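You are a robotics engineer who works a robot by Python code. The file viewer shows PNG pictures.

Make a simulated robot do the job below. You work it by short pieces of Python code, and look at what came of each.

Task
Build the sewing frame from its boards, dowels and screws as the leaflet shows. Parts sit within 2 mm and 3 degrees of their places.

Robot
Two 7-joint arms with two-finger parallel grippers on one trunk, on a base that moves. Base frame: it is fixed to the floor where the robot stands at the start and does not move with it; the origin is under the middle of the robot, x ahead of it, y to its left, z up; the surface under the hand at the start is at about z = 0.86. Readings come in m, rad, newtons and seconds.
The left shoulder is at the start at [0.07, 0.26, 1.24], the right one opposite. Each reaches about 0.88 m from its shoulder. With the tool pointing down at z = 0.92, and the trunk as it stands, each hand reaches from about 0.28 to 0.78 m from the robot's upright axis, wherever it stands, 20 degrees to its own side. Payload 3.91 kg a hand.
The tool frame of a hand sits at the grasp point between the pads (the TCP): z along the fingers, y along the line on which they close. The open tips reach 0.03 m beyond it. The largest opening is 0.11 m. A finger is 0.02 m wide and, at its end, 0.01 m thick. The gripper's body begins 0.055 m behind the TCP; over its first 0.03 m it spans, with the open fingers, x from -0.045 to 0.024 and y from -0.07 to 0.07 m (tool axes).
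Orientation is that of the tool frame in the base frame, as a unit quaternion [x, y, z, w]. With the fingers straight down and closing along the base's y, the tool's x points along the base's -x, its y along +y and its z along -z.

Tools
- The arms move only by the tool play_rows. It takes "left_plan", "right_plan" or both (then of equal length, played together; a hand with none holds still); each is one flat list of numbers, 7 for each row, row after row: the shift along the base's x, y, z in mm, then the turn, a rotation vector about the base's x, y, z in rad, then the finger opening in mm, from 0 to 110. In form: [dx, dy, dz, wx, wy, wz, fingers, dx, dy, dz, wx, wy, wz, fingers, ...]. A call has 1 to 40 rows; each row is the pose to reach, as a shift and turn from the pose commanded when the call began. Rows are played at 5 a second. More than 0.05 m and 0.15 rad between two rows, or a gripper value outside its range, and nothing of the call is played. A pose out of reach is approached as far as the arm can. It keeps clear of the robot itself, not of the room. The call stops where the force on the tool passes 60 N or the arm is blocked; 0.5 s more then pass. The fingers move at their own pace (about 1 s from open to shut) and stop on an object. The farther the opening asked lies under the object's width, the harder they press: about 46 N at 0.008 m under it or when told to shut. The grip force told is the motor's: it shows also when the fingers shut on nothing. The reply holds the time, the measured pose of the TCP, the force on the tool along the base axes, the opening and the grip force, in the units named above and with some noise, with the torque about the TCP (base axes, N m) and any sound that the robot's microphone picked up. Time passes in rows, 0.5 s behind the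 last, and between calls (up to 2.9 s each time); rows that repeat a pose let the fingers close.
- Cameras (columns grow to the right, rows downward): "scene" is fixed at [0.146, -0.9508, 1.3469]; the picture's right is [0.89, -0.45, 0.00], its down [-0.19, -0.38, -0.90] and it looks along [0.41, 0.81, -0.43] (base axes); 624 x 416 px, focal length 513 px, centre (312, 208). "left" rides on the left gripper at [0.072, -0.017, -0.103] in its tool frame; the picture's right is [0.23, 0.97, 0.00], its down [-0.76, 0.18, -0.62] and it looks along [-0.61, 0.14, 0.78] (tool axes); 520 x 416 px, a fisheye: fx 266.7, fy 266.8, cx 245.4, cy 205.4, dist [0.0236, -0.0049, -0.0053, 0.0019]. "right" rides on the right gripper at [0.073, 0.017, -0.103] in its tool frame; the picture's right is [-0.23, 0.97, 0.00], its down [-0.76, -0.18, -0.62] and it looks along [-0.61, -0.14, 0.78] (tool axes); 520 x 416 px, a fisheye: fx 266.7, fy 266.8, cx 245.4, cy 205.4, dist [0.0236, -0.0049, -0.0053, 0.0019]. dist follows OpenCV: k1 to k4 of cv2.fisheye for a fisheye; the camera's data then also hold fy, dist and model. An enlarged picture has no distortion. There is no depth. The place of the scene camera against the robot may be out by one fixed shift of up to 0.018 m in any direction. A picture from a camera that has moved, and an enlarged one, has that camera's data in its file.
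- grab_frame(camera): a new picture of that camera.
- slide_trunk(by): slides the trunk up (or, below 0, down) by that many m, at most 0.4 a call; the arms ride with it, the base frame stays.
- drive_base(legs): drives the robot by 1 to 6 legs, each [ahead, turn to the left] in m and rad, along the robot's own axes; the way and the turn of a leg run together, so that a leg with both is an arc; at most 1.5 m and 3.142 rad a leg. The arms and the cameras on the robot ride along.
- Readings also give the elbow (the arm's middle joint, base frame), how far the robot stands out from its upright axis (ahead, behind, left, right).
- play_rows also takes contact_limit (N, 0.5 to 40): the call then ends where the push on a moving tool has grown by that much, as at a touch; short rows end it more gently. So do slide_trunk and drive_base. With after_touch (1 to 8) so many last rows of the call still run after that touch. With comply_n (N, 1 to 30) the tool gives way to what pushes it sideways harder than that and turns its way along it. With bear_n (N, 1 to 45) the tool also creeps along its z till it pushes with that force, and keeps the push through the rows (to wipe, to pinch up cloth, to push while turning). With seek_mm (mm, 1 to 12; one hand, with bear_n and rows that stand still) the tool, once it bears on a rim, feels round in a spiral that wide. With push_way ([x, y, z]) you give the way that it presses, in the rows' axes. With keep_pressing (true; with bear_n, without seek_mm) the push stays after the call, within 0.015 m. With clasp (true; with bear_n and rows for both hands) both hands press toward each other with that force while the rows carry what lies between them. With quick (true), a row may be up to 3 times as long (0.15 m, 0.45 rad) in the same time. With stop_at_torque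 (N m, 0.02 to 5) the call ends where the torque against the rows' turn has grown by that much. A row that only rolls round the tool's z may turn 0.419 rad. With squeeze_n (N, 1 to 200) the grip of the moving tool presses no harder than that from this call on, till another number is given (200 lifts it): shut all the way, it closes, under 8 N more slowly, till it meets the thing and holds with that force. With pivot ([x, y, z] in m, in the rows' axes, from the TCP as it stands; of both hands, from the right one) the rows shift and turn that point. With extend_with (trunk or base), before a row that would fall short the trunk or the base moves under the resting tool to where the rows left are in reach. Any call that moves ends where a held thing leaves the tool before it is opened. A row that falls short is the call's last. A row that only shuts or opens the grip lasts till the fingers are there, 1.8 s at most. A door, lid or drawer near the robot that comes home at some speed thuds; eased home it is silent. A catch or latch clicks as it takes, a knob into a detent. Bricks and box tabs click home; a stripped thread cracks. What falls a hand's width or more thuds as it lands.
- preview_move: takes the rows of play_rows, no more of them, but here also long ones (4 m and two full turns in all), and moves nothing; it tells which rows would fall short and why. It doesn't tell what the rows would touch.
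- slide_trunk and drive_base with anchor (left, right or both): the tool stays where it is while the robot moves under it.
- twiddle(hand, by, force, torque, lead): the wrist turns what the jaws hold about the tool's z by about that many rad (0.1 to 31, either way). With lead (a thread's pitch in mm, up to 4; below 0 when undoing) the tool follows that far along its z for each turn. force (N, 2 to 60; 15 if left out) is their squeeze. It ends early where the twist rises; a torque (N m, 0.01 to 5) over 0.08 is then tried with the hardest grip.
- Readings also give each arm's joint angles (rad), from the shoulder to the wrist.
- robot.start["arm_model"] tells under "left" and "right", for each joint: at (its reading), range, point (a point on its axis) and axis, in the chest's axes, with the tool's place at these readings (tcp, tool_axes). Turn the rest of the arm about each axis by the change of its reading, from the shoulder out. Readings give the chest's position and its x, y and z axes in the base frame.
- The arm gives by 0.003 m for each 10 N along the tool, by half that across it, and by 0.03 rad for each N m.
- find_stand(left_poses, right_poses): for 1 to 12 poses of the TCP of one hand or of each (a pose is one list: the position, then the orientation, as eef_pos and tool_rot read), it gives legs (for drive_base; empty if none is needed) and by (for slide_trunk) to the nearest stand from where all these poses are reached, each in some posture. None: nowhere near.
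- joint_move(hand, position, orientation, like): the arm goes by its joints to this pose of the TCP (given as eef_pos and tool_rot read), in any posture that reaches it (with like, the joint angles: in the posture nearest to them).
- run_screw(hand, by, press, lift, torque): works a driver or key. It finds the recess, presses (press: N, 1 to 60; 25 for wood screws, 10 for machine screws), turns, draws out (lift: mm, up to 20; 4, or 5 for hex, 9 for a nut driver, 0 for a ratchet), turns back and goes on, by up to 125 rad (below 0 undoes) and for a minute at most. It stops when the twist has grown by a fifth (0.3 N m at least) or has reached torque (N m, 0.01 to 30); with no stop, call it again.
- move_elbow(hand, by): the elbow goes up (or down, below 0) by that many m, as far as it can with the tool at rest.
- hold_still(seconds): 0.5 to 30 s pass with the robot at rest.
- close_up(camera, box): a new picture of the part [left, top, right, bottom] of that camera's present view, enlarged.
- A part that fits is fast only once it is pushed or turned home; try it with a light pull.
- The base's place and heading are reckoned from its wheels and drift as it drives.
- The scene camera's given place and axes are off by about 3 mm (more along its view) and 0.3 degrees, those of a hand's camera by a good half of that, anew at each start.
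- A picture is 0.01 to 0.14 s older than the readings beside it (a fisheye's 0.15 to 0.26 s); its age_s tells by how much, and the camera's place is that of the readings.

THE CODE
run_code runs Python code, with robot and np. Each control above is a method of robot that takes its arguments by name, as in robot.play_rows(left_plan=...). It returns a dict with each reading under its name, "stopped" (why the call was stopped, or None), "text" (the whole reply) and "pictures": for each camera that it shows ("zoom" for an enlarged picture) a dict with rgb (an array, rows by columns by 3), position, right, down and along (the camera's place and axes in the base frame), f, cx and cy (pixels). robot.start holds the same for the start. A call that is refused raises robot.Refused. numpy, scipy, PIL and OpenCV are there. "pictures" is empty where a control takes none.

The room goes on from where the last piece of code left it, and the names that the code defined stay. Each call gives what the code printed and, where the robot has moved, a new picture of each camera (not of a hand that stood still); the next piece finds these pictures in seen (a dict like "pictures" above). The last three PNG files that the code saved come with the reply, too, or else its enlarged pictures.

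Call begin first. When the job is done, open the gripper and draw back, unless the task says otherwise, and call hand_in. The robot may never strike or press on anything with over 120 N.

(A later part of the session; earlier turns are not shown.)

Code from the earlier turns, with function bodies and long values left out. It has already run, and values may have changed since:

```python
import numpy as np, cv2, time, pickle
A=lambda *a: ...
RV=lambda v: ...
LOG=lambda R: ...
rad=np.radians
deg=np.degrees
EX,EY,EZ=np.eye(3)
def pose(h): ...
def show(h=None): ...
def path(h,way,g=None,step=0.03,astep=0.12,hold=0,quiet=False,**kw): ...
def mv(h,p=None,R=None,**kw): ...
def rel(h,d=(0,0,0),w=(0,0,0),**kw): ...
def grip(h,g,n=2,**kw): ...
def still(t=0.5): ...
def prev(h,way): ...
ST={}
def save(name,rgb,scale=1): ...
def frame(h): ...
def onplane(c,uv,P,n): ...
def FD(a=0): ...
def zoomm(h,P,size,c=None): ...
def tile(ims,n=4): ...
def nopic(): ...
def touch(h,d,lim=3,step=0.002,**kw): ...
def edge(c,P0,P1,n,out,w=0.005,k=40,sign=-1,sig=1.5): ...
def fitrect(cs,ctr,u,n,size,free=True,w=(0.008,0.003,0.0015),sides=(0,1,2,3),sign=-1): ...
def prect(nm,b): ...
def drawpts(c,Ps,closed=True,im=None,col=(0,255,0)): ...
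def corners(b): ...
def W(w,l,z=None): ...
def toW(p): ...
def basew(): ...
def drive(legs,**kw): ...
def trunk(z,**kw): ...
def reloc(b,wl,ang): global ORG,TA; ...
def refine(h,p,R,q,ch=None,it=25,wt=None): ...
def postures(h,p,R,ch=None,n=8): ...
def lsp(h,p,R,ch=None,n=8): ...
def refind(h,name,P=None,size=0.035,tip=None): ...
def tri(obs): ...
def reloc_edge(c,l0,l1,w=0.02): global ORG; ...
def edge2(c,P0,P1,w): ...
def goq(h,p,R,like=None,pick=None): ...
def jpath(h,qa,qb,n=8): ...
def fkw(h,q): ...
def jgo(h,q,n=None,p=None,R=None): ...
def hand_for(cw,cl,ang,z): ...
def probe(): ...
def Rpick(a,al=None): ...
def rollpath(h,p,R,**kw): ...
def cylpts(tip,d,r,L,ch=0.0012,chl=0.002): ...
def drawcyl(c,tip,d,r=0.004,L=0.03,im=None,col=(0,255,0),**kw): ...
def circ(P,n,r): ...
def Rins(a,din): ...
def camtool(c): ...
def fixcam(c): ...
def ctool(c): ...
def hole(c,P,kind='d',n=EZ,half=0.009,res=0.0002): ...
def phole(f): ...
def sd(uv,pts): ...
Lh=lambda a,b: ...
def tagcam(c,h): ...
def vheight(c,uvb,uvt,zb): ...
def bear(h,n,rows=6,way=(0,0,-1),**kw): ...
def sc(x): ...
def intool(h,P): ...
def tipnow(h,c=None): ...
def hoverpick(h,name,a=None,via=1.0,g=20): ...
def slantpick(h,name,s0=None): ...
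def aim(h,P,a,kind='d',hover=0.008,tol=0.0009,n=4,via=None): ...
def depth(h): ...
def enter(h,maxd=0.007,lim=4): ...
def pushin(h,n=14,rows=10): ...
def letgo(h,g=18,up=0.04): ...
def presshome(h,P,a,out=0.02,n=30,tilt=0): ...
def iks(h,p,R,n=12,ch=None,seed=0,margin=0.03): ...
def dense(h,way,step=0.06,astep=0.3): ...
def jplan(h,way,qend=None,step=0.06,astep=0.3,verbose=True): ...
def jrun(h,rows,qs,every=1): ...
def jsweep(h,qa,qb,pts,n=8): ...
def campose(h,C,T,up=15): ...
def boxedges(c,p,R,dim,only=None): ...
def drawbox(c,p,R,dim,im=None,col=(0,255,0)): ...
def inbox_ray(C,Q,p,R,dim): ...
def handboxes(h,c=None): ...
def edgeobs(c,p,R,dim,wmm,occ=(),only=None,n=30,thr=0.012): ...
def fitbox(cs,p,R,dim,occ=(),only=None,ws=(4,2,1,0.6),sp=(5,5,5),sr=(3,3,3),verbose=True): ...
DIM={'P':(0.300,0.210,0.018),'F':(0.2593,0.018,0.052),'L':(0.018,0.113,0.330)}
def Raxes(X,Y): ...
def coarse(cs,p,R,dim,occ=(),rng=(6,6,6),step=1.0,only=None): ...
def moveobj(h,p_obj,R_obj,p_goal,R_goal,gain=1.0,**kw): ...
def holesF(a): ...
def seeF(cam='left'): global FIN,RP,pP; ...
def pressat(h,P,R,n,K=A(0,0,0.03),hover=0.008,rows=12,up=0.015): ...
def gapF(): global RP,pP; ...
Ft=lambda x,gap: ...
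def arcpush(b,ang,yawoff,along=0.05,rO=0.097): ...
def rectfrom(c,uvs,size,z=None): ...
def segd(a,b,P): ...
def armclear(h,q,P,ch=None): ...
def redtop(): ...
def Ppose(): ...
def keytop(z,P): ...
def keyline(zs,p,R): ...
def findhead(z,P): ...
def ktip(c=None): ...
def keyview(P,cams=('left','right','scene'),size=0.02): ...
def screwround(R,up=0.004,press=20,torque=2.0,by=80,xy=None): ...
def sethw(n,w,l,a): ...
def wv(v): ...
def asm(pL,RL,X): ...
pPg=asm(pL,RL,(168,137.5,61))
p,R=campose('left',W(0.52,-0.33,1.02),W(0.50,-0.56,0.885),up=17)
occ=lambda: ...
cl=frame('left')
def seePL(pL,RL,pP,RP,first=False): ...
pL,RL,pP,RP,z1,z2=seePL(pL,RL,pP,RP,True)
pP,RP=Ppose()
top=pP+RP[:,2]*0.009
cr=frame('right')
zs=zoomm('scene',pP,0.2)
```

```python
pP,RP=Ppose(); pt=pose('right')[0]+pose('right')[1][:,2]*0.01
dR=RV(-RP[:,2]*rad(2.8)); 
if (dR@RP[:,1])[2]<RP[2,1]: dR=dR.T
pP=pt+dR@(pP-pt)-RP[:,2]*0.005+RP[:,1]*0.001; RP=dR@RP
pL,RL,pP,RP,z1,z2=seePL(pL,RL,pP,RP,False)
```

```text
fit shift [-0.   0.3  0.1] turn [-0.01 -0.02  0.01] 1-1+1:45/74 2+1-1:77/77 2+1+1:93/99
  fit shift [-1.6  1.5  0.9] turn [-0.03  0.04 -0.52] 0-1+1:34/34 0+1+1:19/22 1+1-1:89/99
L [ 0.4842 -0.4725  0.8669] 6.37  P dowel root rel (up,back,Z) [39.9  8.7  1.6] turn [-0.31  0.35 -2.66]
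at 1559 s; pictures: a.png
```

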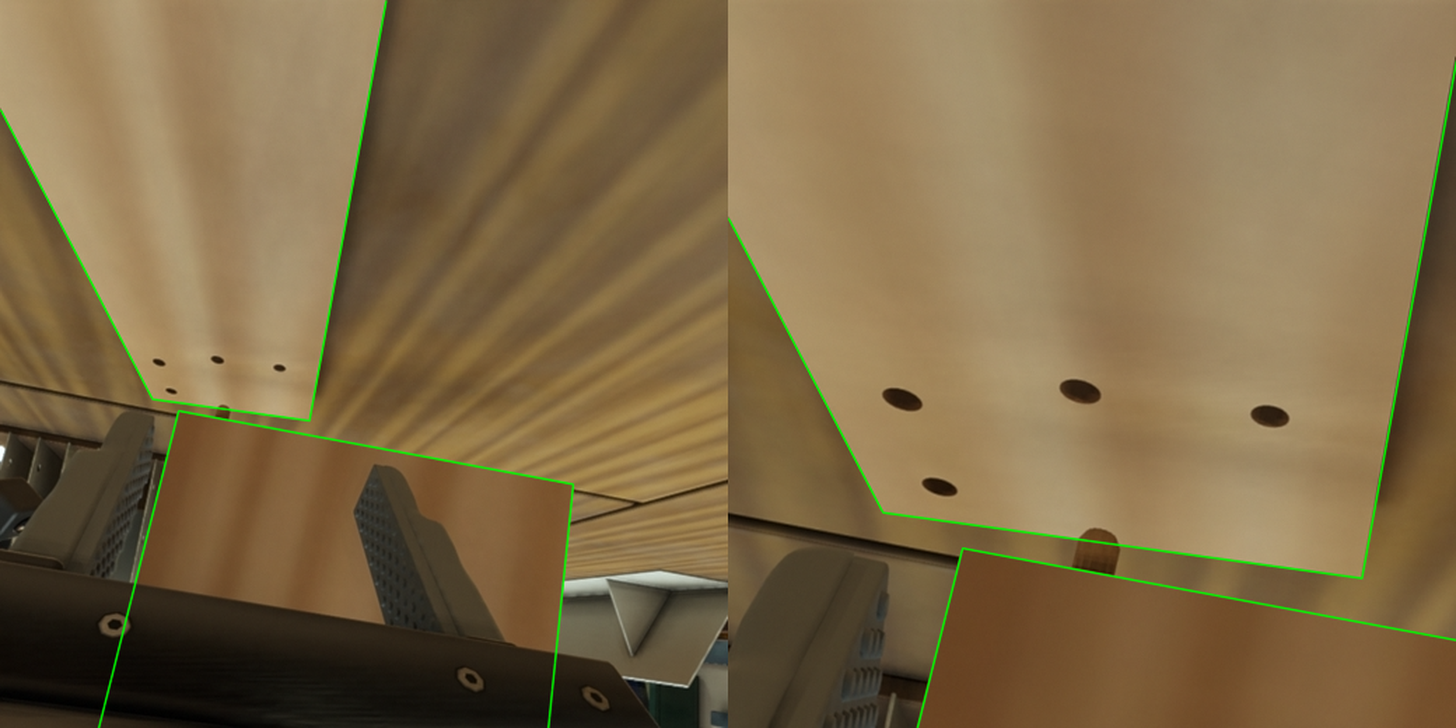

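```python
def unasm(pL,RL,P): return ((A(P)-pL)@RL+A(0.009,0.0565,0.165))*1000
for X,k in[((18,54.5,61),'d'),((18,90.5,61),'t'),((18,17.7,50),'d'),((18,17.7,16),'d')]:
    f=hole(z2,asm(pL,RL,X),k,half=0.004); print(unasm(pL,RL,f['p']).round(2),round(f['r']*2000,2))
def carry(h,pO,RO,pg,Rg,**kw):
    p0,R0=ctool(frame(h)); moveobj(h,pO,RO,pg,Rg,**kw); still(0.6); p1,R1=ctool(frame(h)); dR=R1@R0.T
    return p1+dR@(pO-p0),dR@RO
for up in (0.025,0.017):
    pP,RP=carry('right',pP,RP,asm(pL,RL,(168,137.5,61))+EZ*up,RL,step=0.006,astep=0.02,hold=1)
    pL,RL,pP,RP,z1,z2=seePL(pL,RL,pP,RP,False)
```

```text
[18.   54.43 61.58] 7.84
[18.   90.63 61.6 ] 7.2
[18.   17.23 50.49] 7.82
[18.   17.22 16.3 ] 7.76
  fit shift [0.1 0.  0.1] turn [-0.01  0.   -0.  ] 1-1+1:4/6 2+1-1:78/78 2+1+1:89/91
  fit shift [-0.6  0.6 -1.3] turn [0.13 0.01 0.17] 0-1+1:6/6 0+1+1:22/29 1+1-1:95/102
L [ 0.4843 -0.4725  0.867 ] 6.37  P dowel root rel (up,back,Z) [25.9 -0.4  0.2] turn [0.12 0.1  0.16]
  fit shift [-0.  -0.5 -0.2] turn [ 0.05 -0.01 -0.03] 1-1+1:4/6 2+1-1:77/77 2+1+1:77/77
  fit shift [ 0.5  0.1 -0.1] turn [-0.05 -0.01 -0.02] 0-1+1:12/14 0+1+1:22/32 1+1-1:88/101
L [ 0.4842 -0.4729  0.8668] 6.34  P dowel root rel (up,back,Z) [16.8  0.9  1.1] turn [ 0.12 -0.08  0.06]
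at 1563 s; pictures: scene, right, a.png
```

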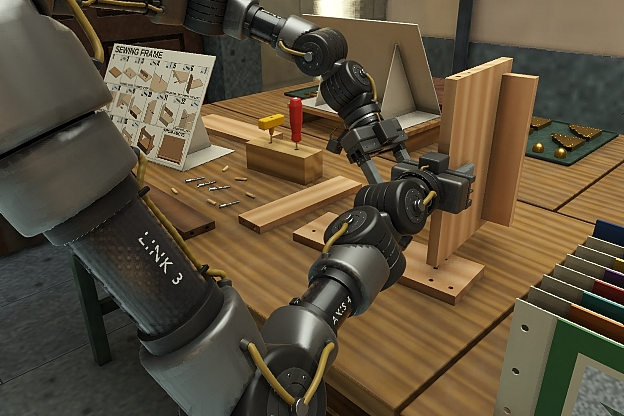

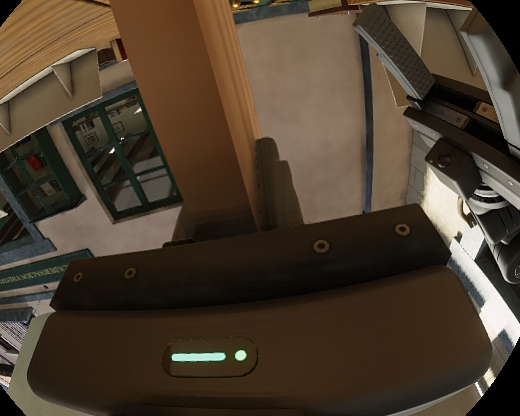

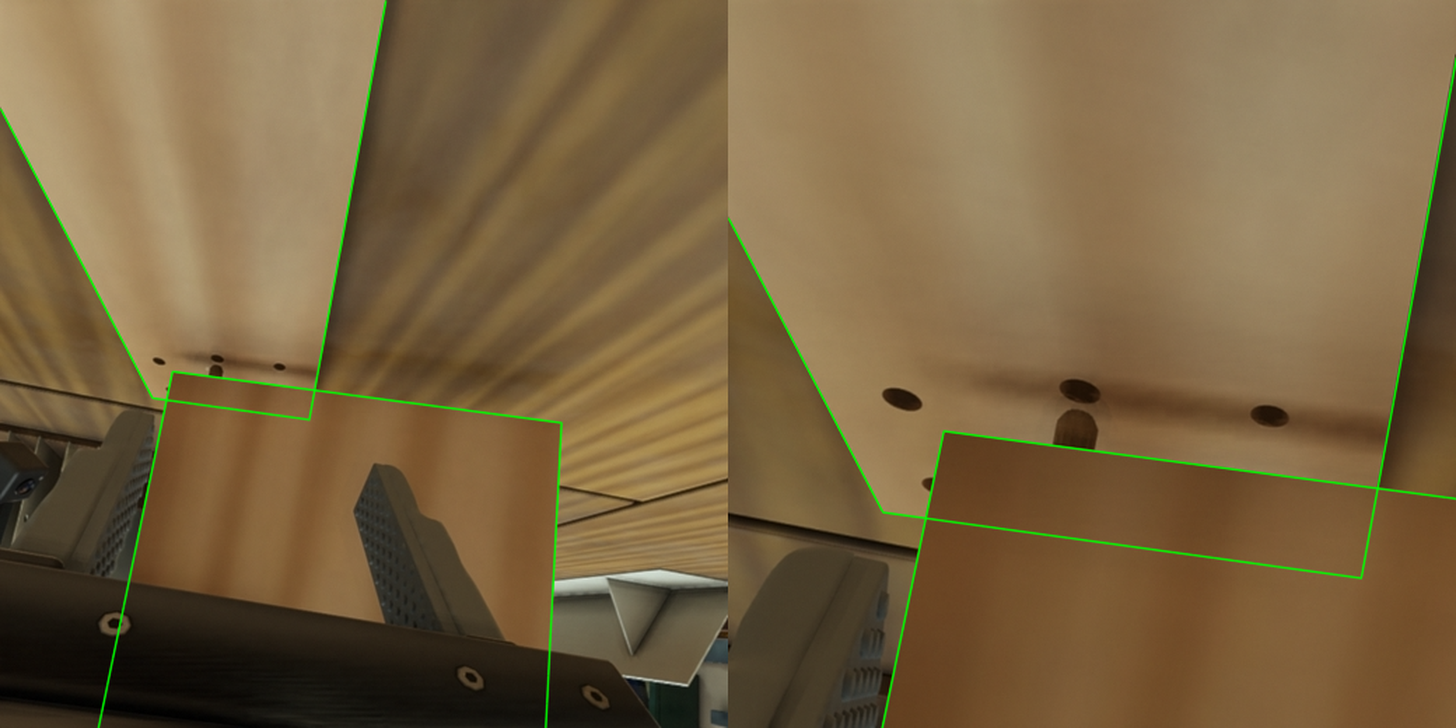

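```python
Hh=asm(pL,RL,(18,54.5,61))
z0=pose('right')[0][2]
r=touch('right',(0,0,-0.010),3,step=0.001); still(0.6); print(r['stopped'] is not None,(pose('right')[0][2]-z0)*1000,ST['right_mean force'],ST['right_wrist_torque'])
pP=pP+EZ*(pose('right')[0][2]-z0)
pL,RL,pP,RP,z1,z2=seePL(pL,RL,pP,RP,False)
save('b.png',tile([cv2.resize(zoomm(c,Hh+EZ*0.004,0.02)['rgb'],(520,520)) for c in('left','scene')],2))
```

```text
True -3.8000000000000256 [0.62, -0.24, -3.7] [-0.23, 0.62, -0.02]
  fit shift [-0.  -0.1  0.1] turn [ 0.01  0.01 -0.02] 1-1+1:3/6 2+1-1:78/78 2+1+1:72/73
  fit shift [-0.3 -0.2 -0.9] turn [-0.19  0.05  0.01] 0-1+1:15/16 0+1+1:26/33 1+1-1:74/101
L [ 0.4842 -0.473   0.8669] 6.32  P dowel root rel (up,back,Z) [12.1  0.5  0.6] turn [ 0.15 -0.28  0.11]
at 1566 s; pictures: scene, right, a.png, b.png
```

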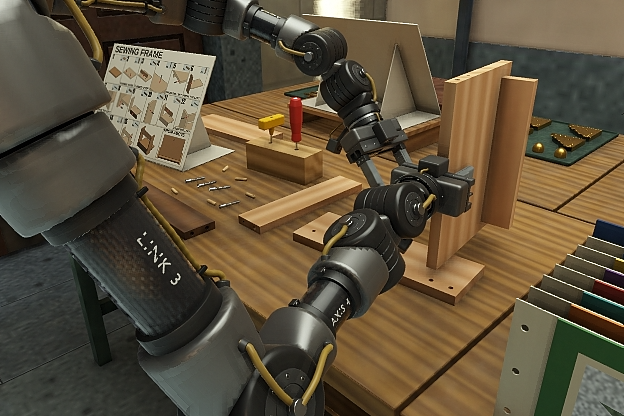

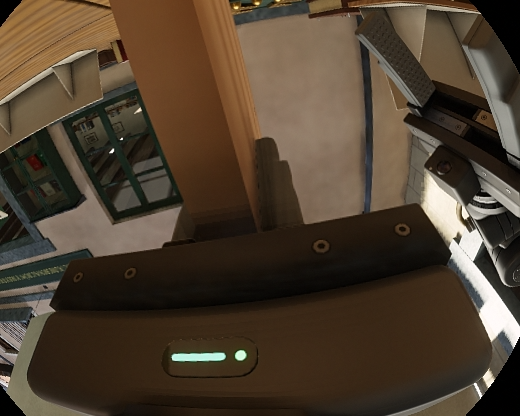

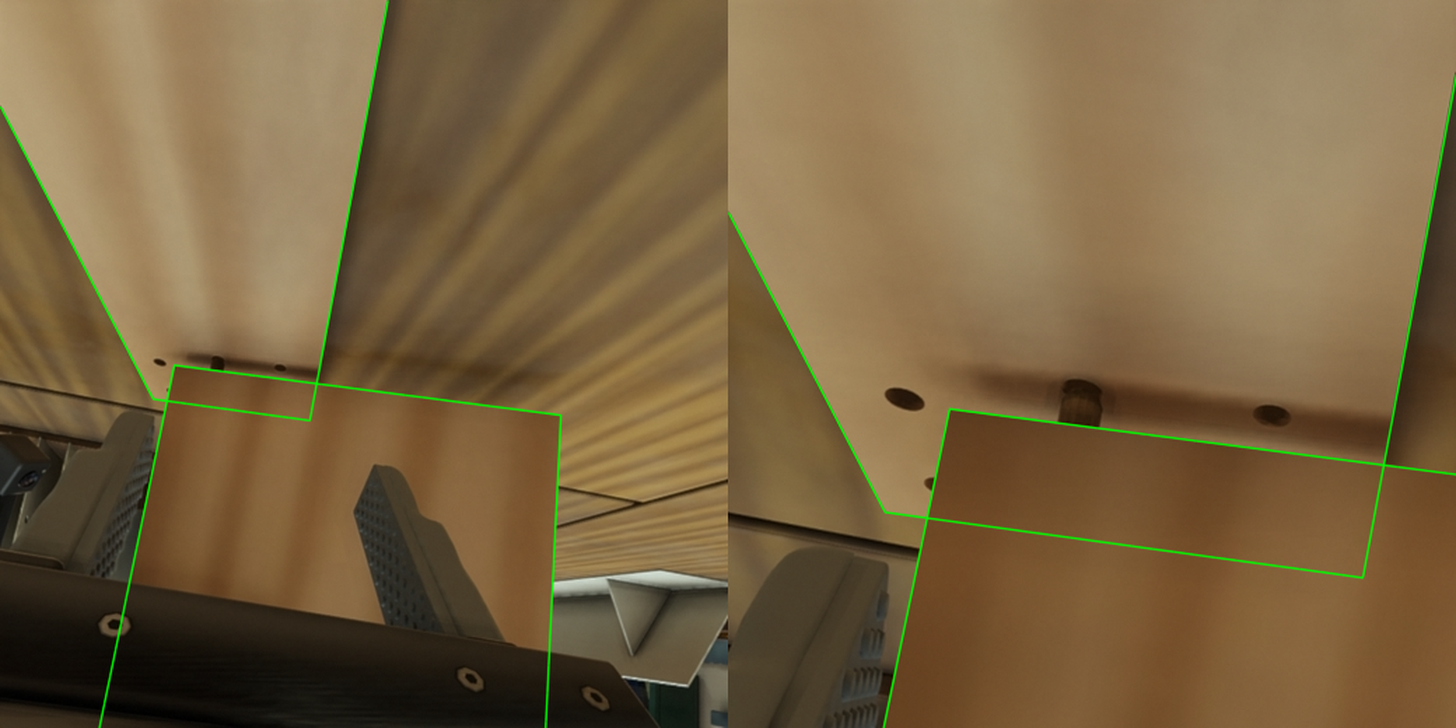

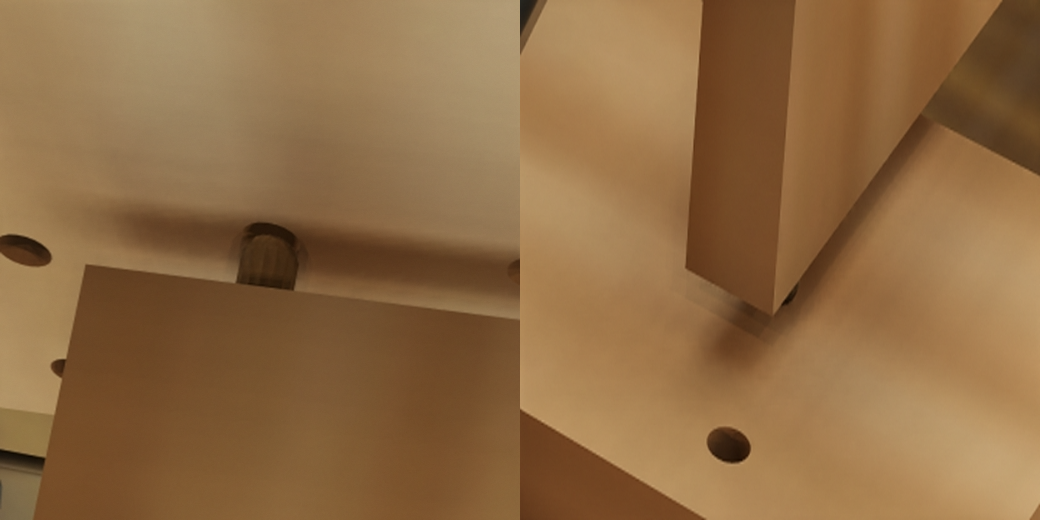

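```python
z0=pose('right')[0][2]
rel('right',EZ*0.002,step=0.001); rel('right',RL[:,2]*0.0018-RL[:,1]*0.0004,step=0.001,hold=2); still(0.5)
r=touch('right',(0,0,-0.008),3,step=0.001); still(0.6); print(r['stopped'] is not None,(pose('right')[0][2]-z0)*1000,ST['right_mean force'],ST['right_wrist_torque'])
pP=pP+EZ*(pose('right')[0][2]-z0)
pL,RL,pP,RP,z1,z2=seePL(pL,RL,pP,RP,False)
save('b.png',tile([cv2.resize(zoomm(c,Hh+EZ*0.004,0.02)['rgb'],(520,520)) for c in('left','scene')],2))
```

```text
True -4.3999999999999595 [1.24, -0.26, -9.87] [-0.18, 0.53, 0.0]
  fit shift [-0.6  0.4  0.1] turn [-0.02  0.   -0.12] 1-1+1:4/6 2+1-1:76/76 2+1+1:65/68
  fit shift [-1.4  1.9  0.6] turn [ 0.01 -0.15 -0.06] 0-1+1:18/18 0+1+1:28/34 1+1-1:89/101
L [ 0.4836 -0.4727  0.8671] 6.21  P dowel root rel (up,back,Z) [7.9 0.4 2.3] turn [ 0.2  -0.26 -0.05]
at 1571 s; pictures: scene, right, a.png, b.png
```

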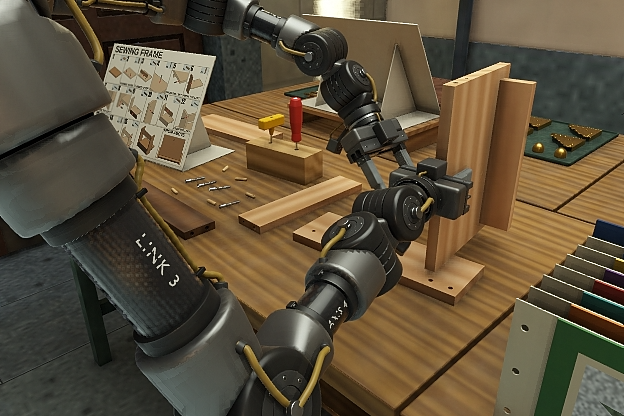

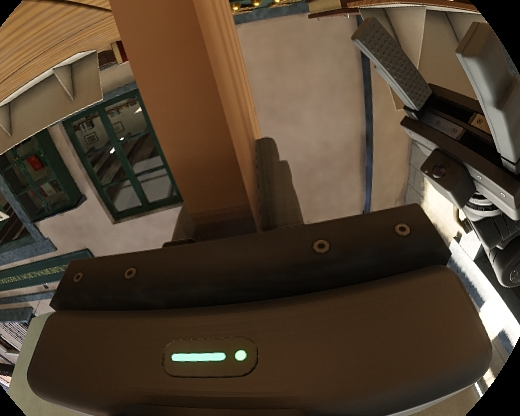

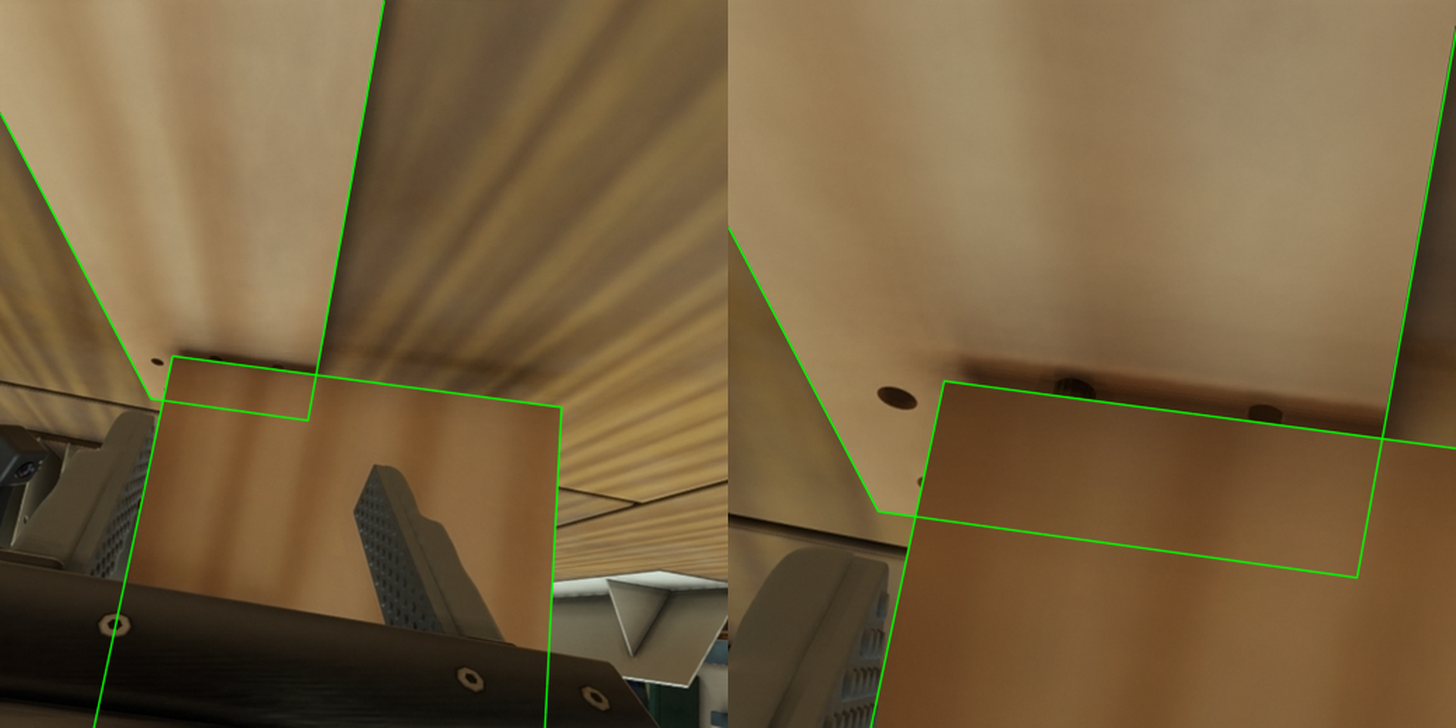

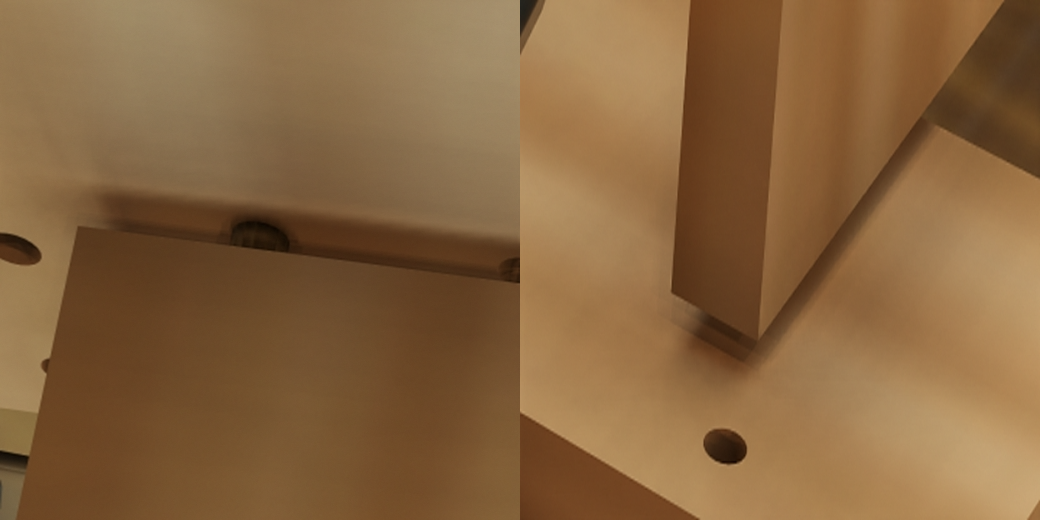

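```python
for n in (10,20,28):
    z0=pose('right')[0][2]; bear('right',n,8); dz=pose('right')[0][2]-z0; pP=pP+EZ*dz
    print(n,round(dz*1000,1),ST.get('right_mean force'),ST['right_wrist_torque'])
bear('right',3,8); still(0.5)
pP=asm(pL,RL,(168.5,137.5,62))
pL,RL,pP,RP,z1,z2=seePL(pL,RL,pP,RP,False)
save('b.png',tile([cv2.resize(zoomm(c,Hh+EZ*0.004+RL[:,1]*0.015,0.045)['rgb'],(620,620)) for c in('left','scene')],2)); show('right')
```

```text
10 -2.9 [1.94, -0.08, 0.29] [-0.24, 0.52, 0.01]
20 -3.4 [3.18, -0.3, 7.64] [-0.33, 0.85, -0.03]
28 -1.8 [5.24, -0.02, 17.07] [-0.38, 0.96, 0.06]
  fit shift [ 0.1  1.2 -1.5] turn [-0.06 -0.12 -0.02] 1-1+1:4/6 2+1-1:76/76 2+1+1:54/61
  fit shift [-0.   2.4 -1. ] turn [0.1  0.03 0.1 ] 0-1+1:18/24 0+1+1:26/39 1+1-1:94/100
L [ 0.4837 -0.4715  0.8656] 6.18  P dowel root rel (up,back,Z) [0.8 0.2 1.3] turn [ 0.33 -0.1   0.09]
right p [ 0.6695 -0.3815  1.0258] z [ 0.914  0.405 -0.038] x [-0.034 -0.017 -0.999] F [0.3, -1.4, -2.7] T [-0.32, 0.59, -0.1] gap 0.0181 gf 45.5 q [ 0.32  0.28 -0.54  1.67  0.09 -0.33  0.37]
at 1579 s; pictures: scene, right, a.png, b.png
```

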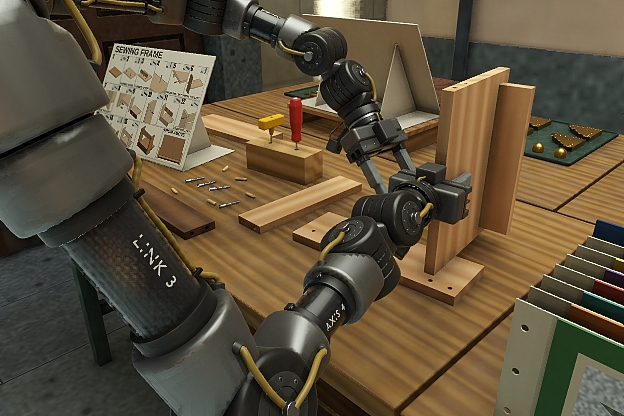

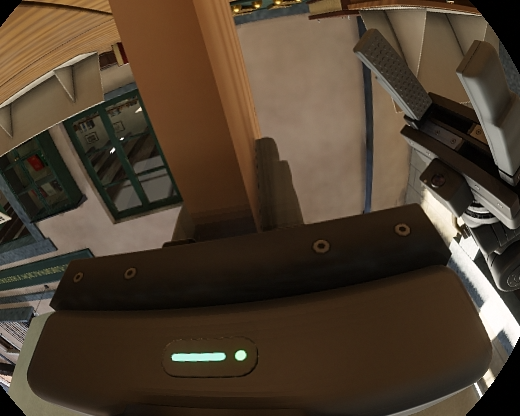

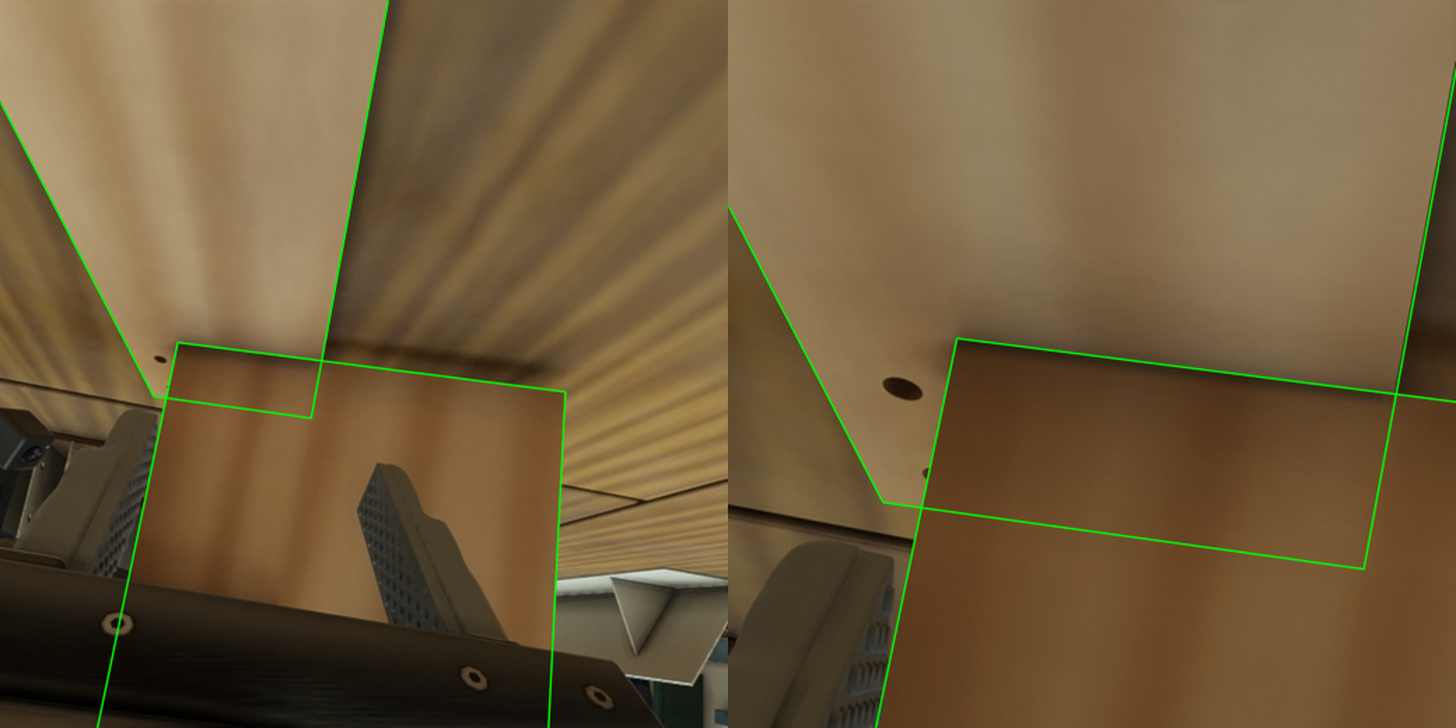

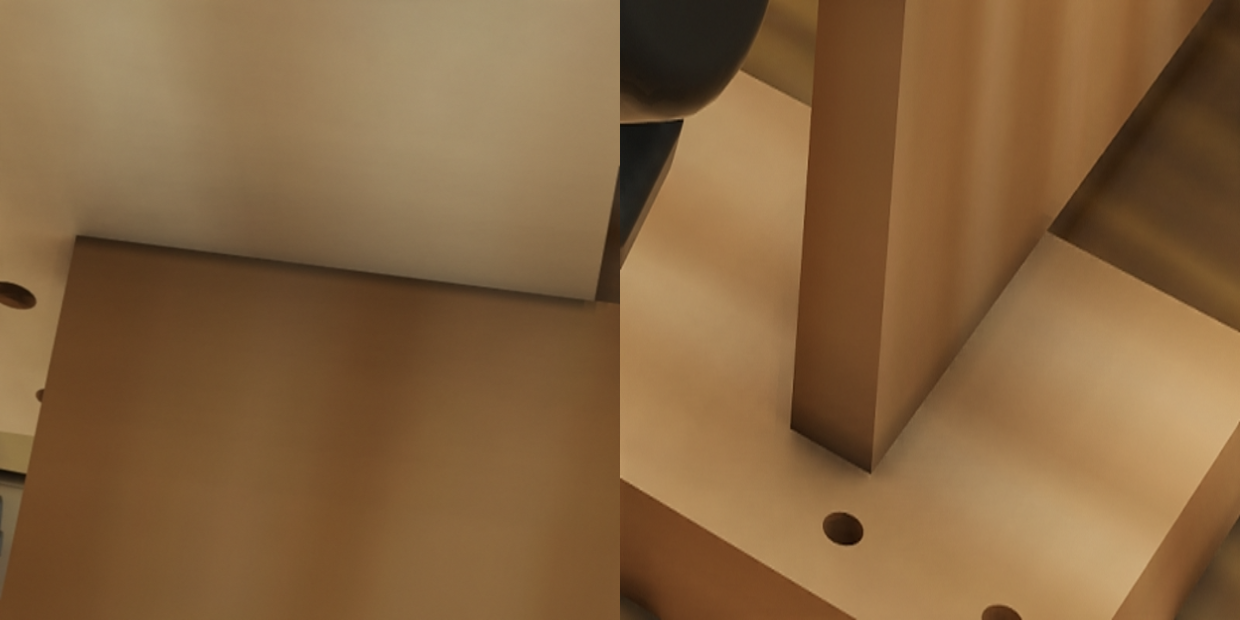

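```python
z0=pose('right')[0][2]
bear('right',25,5); bear('right',40,10); print((pose('right')[0][2]-z0)*1000,ST.get('right_mean force'),ST['right_wrist_torque'])
bear('right',6,8); still(0.6); print((pose('right')[0][2]-z0)*1000)
pL,RL,pP,RP,z1,z2=seePL(pL,RL,pP,RP,False)
save('b.png',tile([cv2.resize(zoomm(c,asm(pL,RL,(18,108,61)),0.015)['rgb'],(620,620)) for c in('left','scene')],2)); show('right')
```

```text
-0.19999999999997797 [2.82, -1.82, 28.37] [-0.38, 0.94, 0.02]
-0.09999999999998899
  fit shift [ 0.1 -0.2  0. ] turn [-0.01  0.   -0.  ] 1-1+1:4/6 2+1-1:77/77 2+1+1:59/60
  fit shift [ 0.4 -0.1 -0.2] turn [0.02 0.12 0.03] 0-1+1:22/29 0+1+1:28/38 1+1-1:96/100
L [ 0.4838 -0.4717  0.8656] 6.18  P dowel root rel (up,back,Z) [0.7 0.2 1.5] turn [ 0.37 -0.05  0.19]
right p [ 0.6697 -0.3813  1.0257] z [ 0.914  0.405 -0.025] x [-0.022 -0.012 -1.   ] F [2.1, -0.5, -3.6] T [-0.02, 0.13, -0.05] gap 0.0181 gf 46.4 q [ 0.32  0.27 -0.54  1.66  0.09 -0.3   0.36]
at 1585 s; pictures: scene, a.png, b.png
```

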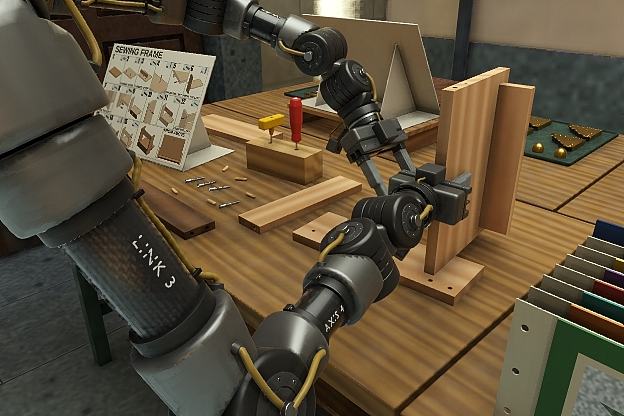

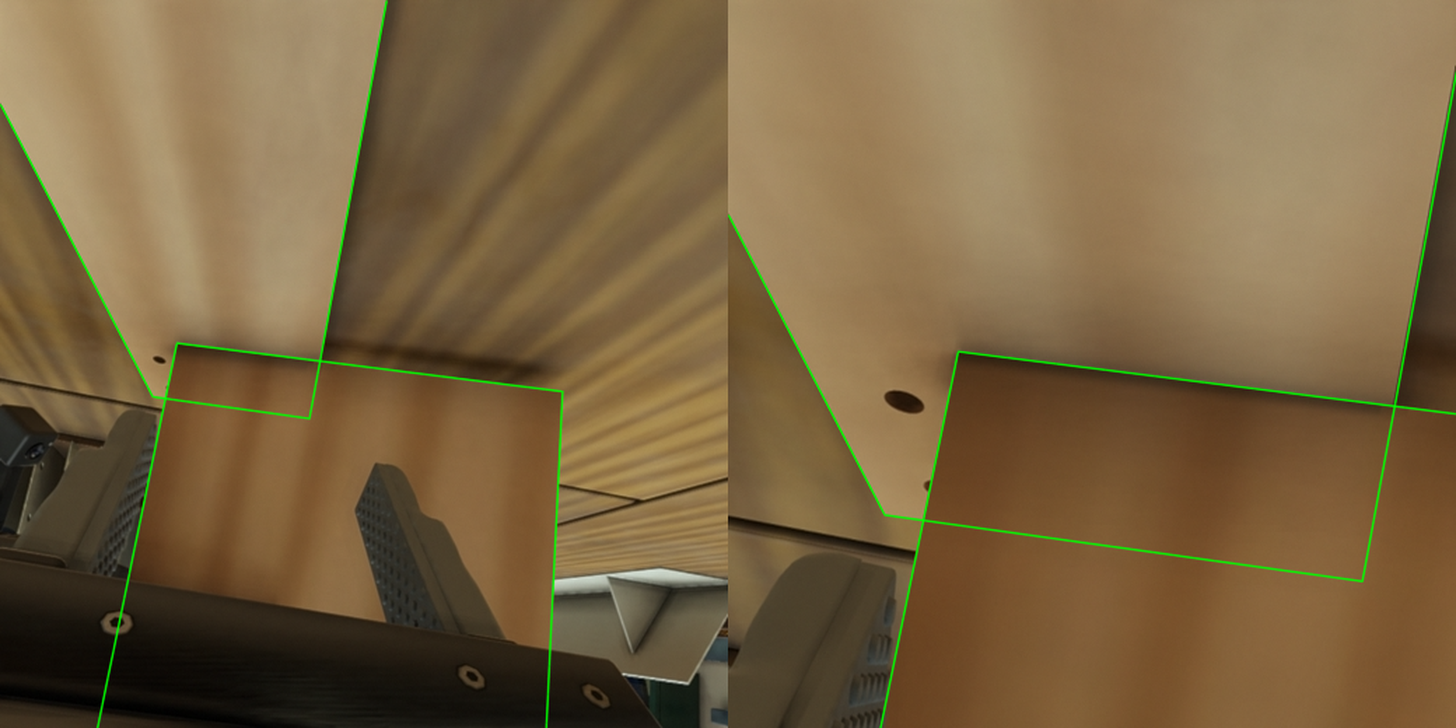

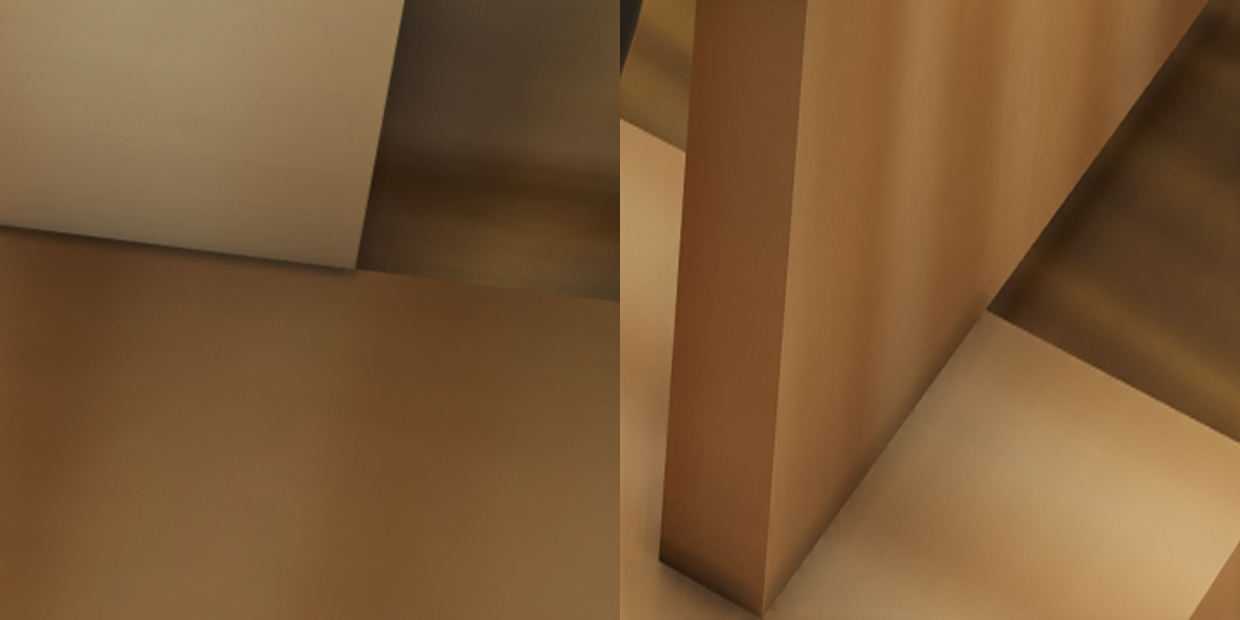

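```python
def yawPL():
    global pL,RL
    cl=frame('left'); z1=zoomm('left',asm(pL,RL,(18,110,90)),0.14,cl); z2=zoomm('left',asm(pL,RL,(22,60,65)),0.06,cl)
    pP=asm(pL,RL,(168,137.5,61.5))
    pL,RL=fitbox([z1,z2],pL,RL,DIM['L'],occ()+[(pP,RL,DIM['P'])],ws=(2,1,0.6),sp=(5,5,0.5),sr=(0.05,0.05,3))
    pP=asm(pL,RL,(168,137.5,61.5))
    pP,RP=fitbox([z1,z2],pP,RL,DIM['P'],occ(),ws=(2,1,0.6),sp=(5,5,0.01),sr=(0.003,0.003,3))
    print('rel',(RL.T@(pP+RP@A(-0.15,-0.083,0)-asm(pL,RL,(18,54.5,61)))*1000).round(1),'turn',deg(LOG(RL.T@RP)).round(2))
    return deg(LOG(RL.T@RP))[0]
y=yawPL()
```

```text
fit shift [ 0. -0.  0.] turn [-0. -0.  0.] 1-1+1:4/6 2+1-1:77/77 2+1+1:58/60
  fit shift [0.1 1.  0. ] turn [-0.    0.    0.75] 0-1+1:20/31 0+1+1:16/38 1+1-1:87/100
rel [0.  0.2 0.4] turn [ 0.75  0.   -0.  ]
at 1585 s; pictures: 1470_zoom.png, 1471_zoom.png
```

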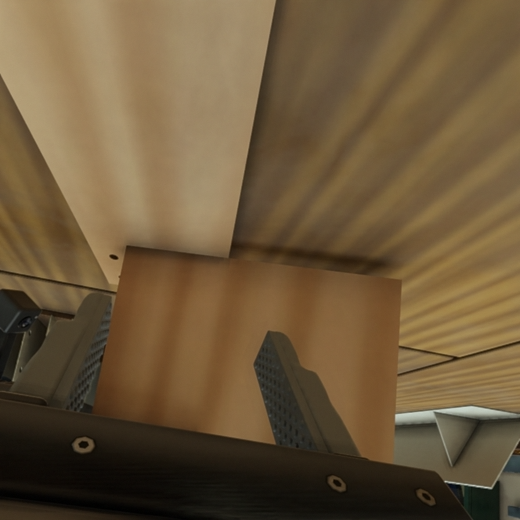

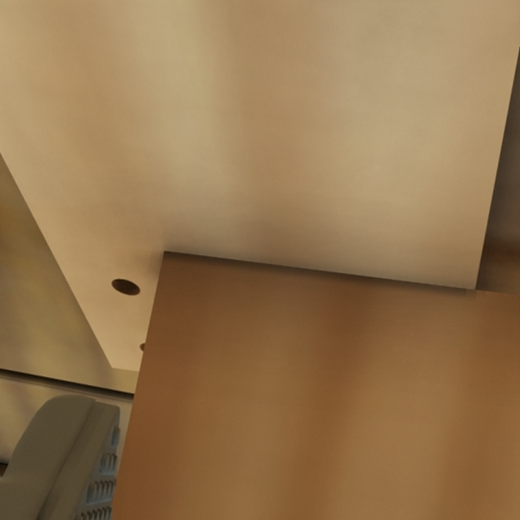

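```python
Hh=asm(pL,RL,(18,54.5,61)); p,R=pose('right'); dR=RV(EZ*rad(-0.6))
mv('right',Hh+dR@(p-Hh),dR@R,astep=0.003,hold=2); still(0.6); show('right')
y=yawPL(); nopic()
```

```text
right p [ 0.6698 -0.3811  1.0257] z [ 0.914  0.405 -0.024] x [-0.021 -0.012 -1.   ] F [1.2, -0.7, -5.5] T [0.08, 0.22, 0.26] gap 0.0181 gf 45.9 q [ 0.32  0.27 -0.54  1.67  0.09 -0.31  0.36]
  fit shift [-0.1 -0.1  0.1] turn [ 0.    0.   -0.03] 1-1+1:6/6 2+1-1:78/78 2+1+1:60/62
  fit shift [0.  1.2 0. ] turn [-0.    0.    0.81] 0-1+1:24/28 0+1+1:18/38 1+1-1:89/100
rel [0.  0.2 0.5] turn [ 0.81  0.   -0.  ]
at 1587 s; pictures: scene
```

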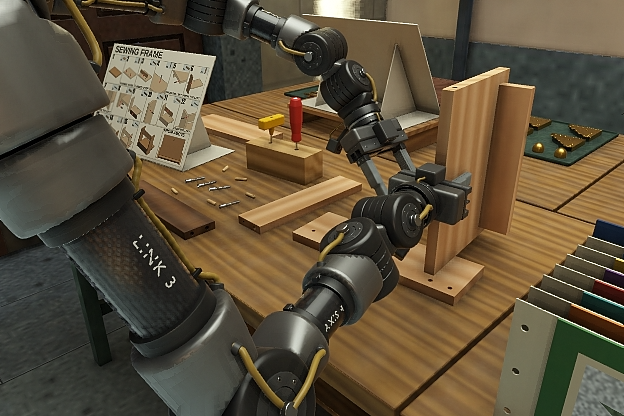

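```python
p,R=pose('right'); dR=RV(EZ*rad(-0.7))
mv('right',Hh+dR@(p-Hh),dR@R,astep=0.003,hold=2); still(0.6); show('right')
y=yawPL(); nopic()
```

```text
right p [ 0.6693 -0.3815  1.0258] z [ 0.918  0.395 -0.025] x [-0.022 -0.012 -1.   ] F [0.8, -0.1, -3.1] T [-0.01, 0.12, 0.31] gap 0.0181 gf 45.5 q [ 0.32  0.27 -0.54  1.67  0.11 -0.31  0.35]
  fit shift [-0.3  0.4  0.1] turn [ 0.    0.   -0.29] 1-1+1:5/6 2+1-1:76/76 2+1+1:59/62
  fit shift [0.  0.8 0. ] turn [-0.   0.   0.5] 0-1+1:23/26 0+1+1:19/38 1+1-1:92/101
rel [0.  0.1 0.6] turn [ 0.5  0.  -0. ]
at 1589 s; pictures: scene, right
```

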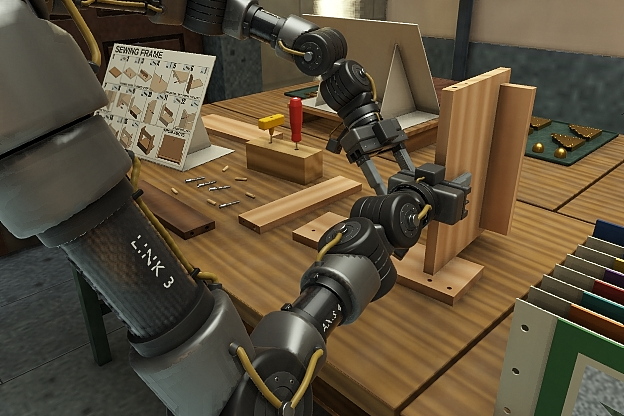

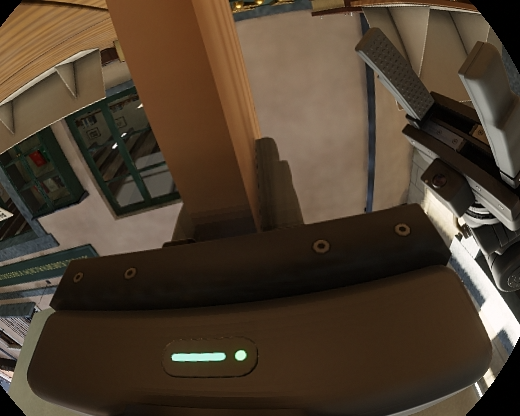

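```python
p,R=pose('right'); dR=RV(EZ*rad(0.5)); mv('right',Hh+dR@(p-Hh),dR@R,hold=1); still(0.5)
pc,Rc=ctool(frame('right')); pP=asm(pL,RL,(168,137.5,61)); PIN=(Rc.T@(pP-pc),Rc.T@RL); print(PIN)
rel('right',(0,0,0.015),step=0.002,hold=2); still(0.8); show('right')
pc1,Rc1=ctool(frame('right')); dR=Rc1@Rc.T
pL1=pc1+dR@(pL-pc); RL1=dR@RL; pP,RP=Ppose()
cl=frame('left'); z1=zoomm('left',asm(pL1,RL1,(18,110,90)),0.14,cl); z2=zoomm('left',asm(pL1,RL1,(22,60,65)),0.06,cl)
save('a.png',tile([drawbox(z,pP,RP,DIM['P'],drawbox(z,pL1,RL1,DIM['L'])) for z in(z1,z2)],2),1.4)
save('b.png',zoomm('scene',asm(pL1,RL1,(18,40,100)),0.14)['rgb'],1.6)
```

```text
(array([ 0.001 , -0.0022,  0.0571]), array([[-0.9997, -0.0263, -0.0014],
       [-0.0014,  0.0027,  1.    ],
       [-0.0263,  0.9997, -0.0027]]))
right p [ 0.671  -0.3812  1.0384] z [ 0.919  0.393 -0.037] x [-0.032 -0.021 -0.999] F [0.6, 0.1, -13.9] T [-0.59, 0.35, 0.01] gap 0.0181 gf 46.0 q [ 0.33  0.27 -0.53  1.71  0.09 -0.37  0.36]
at 1593 s; pictures: scene, right, a.png, b.png
```

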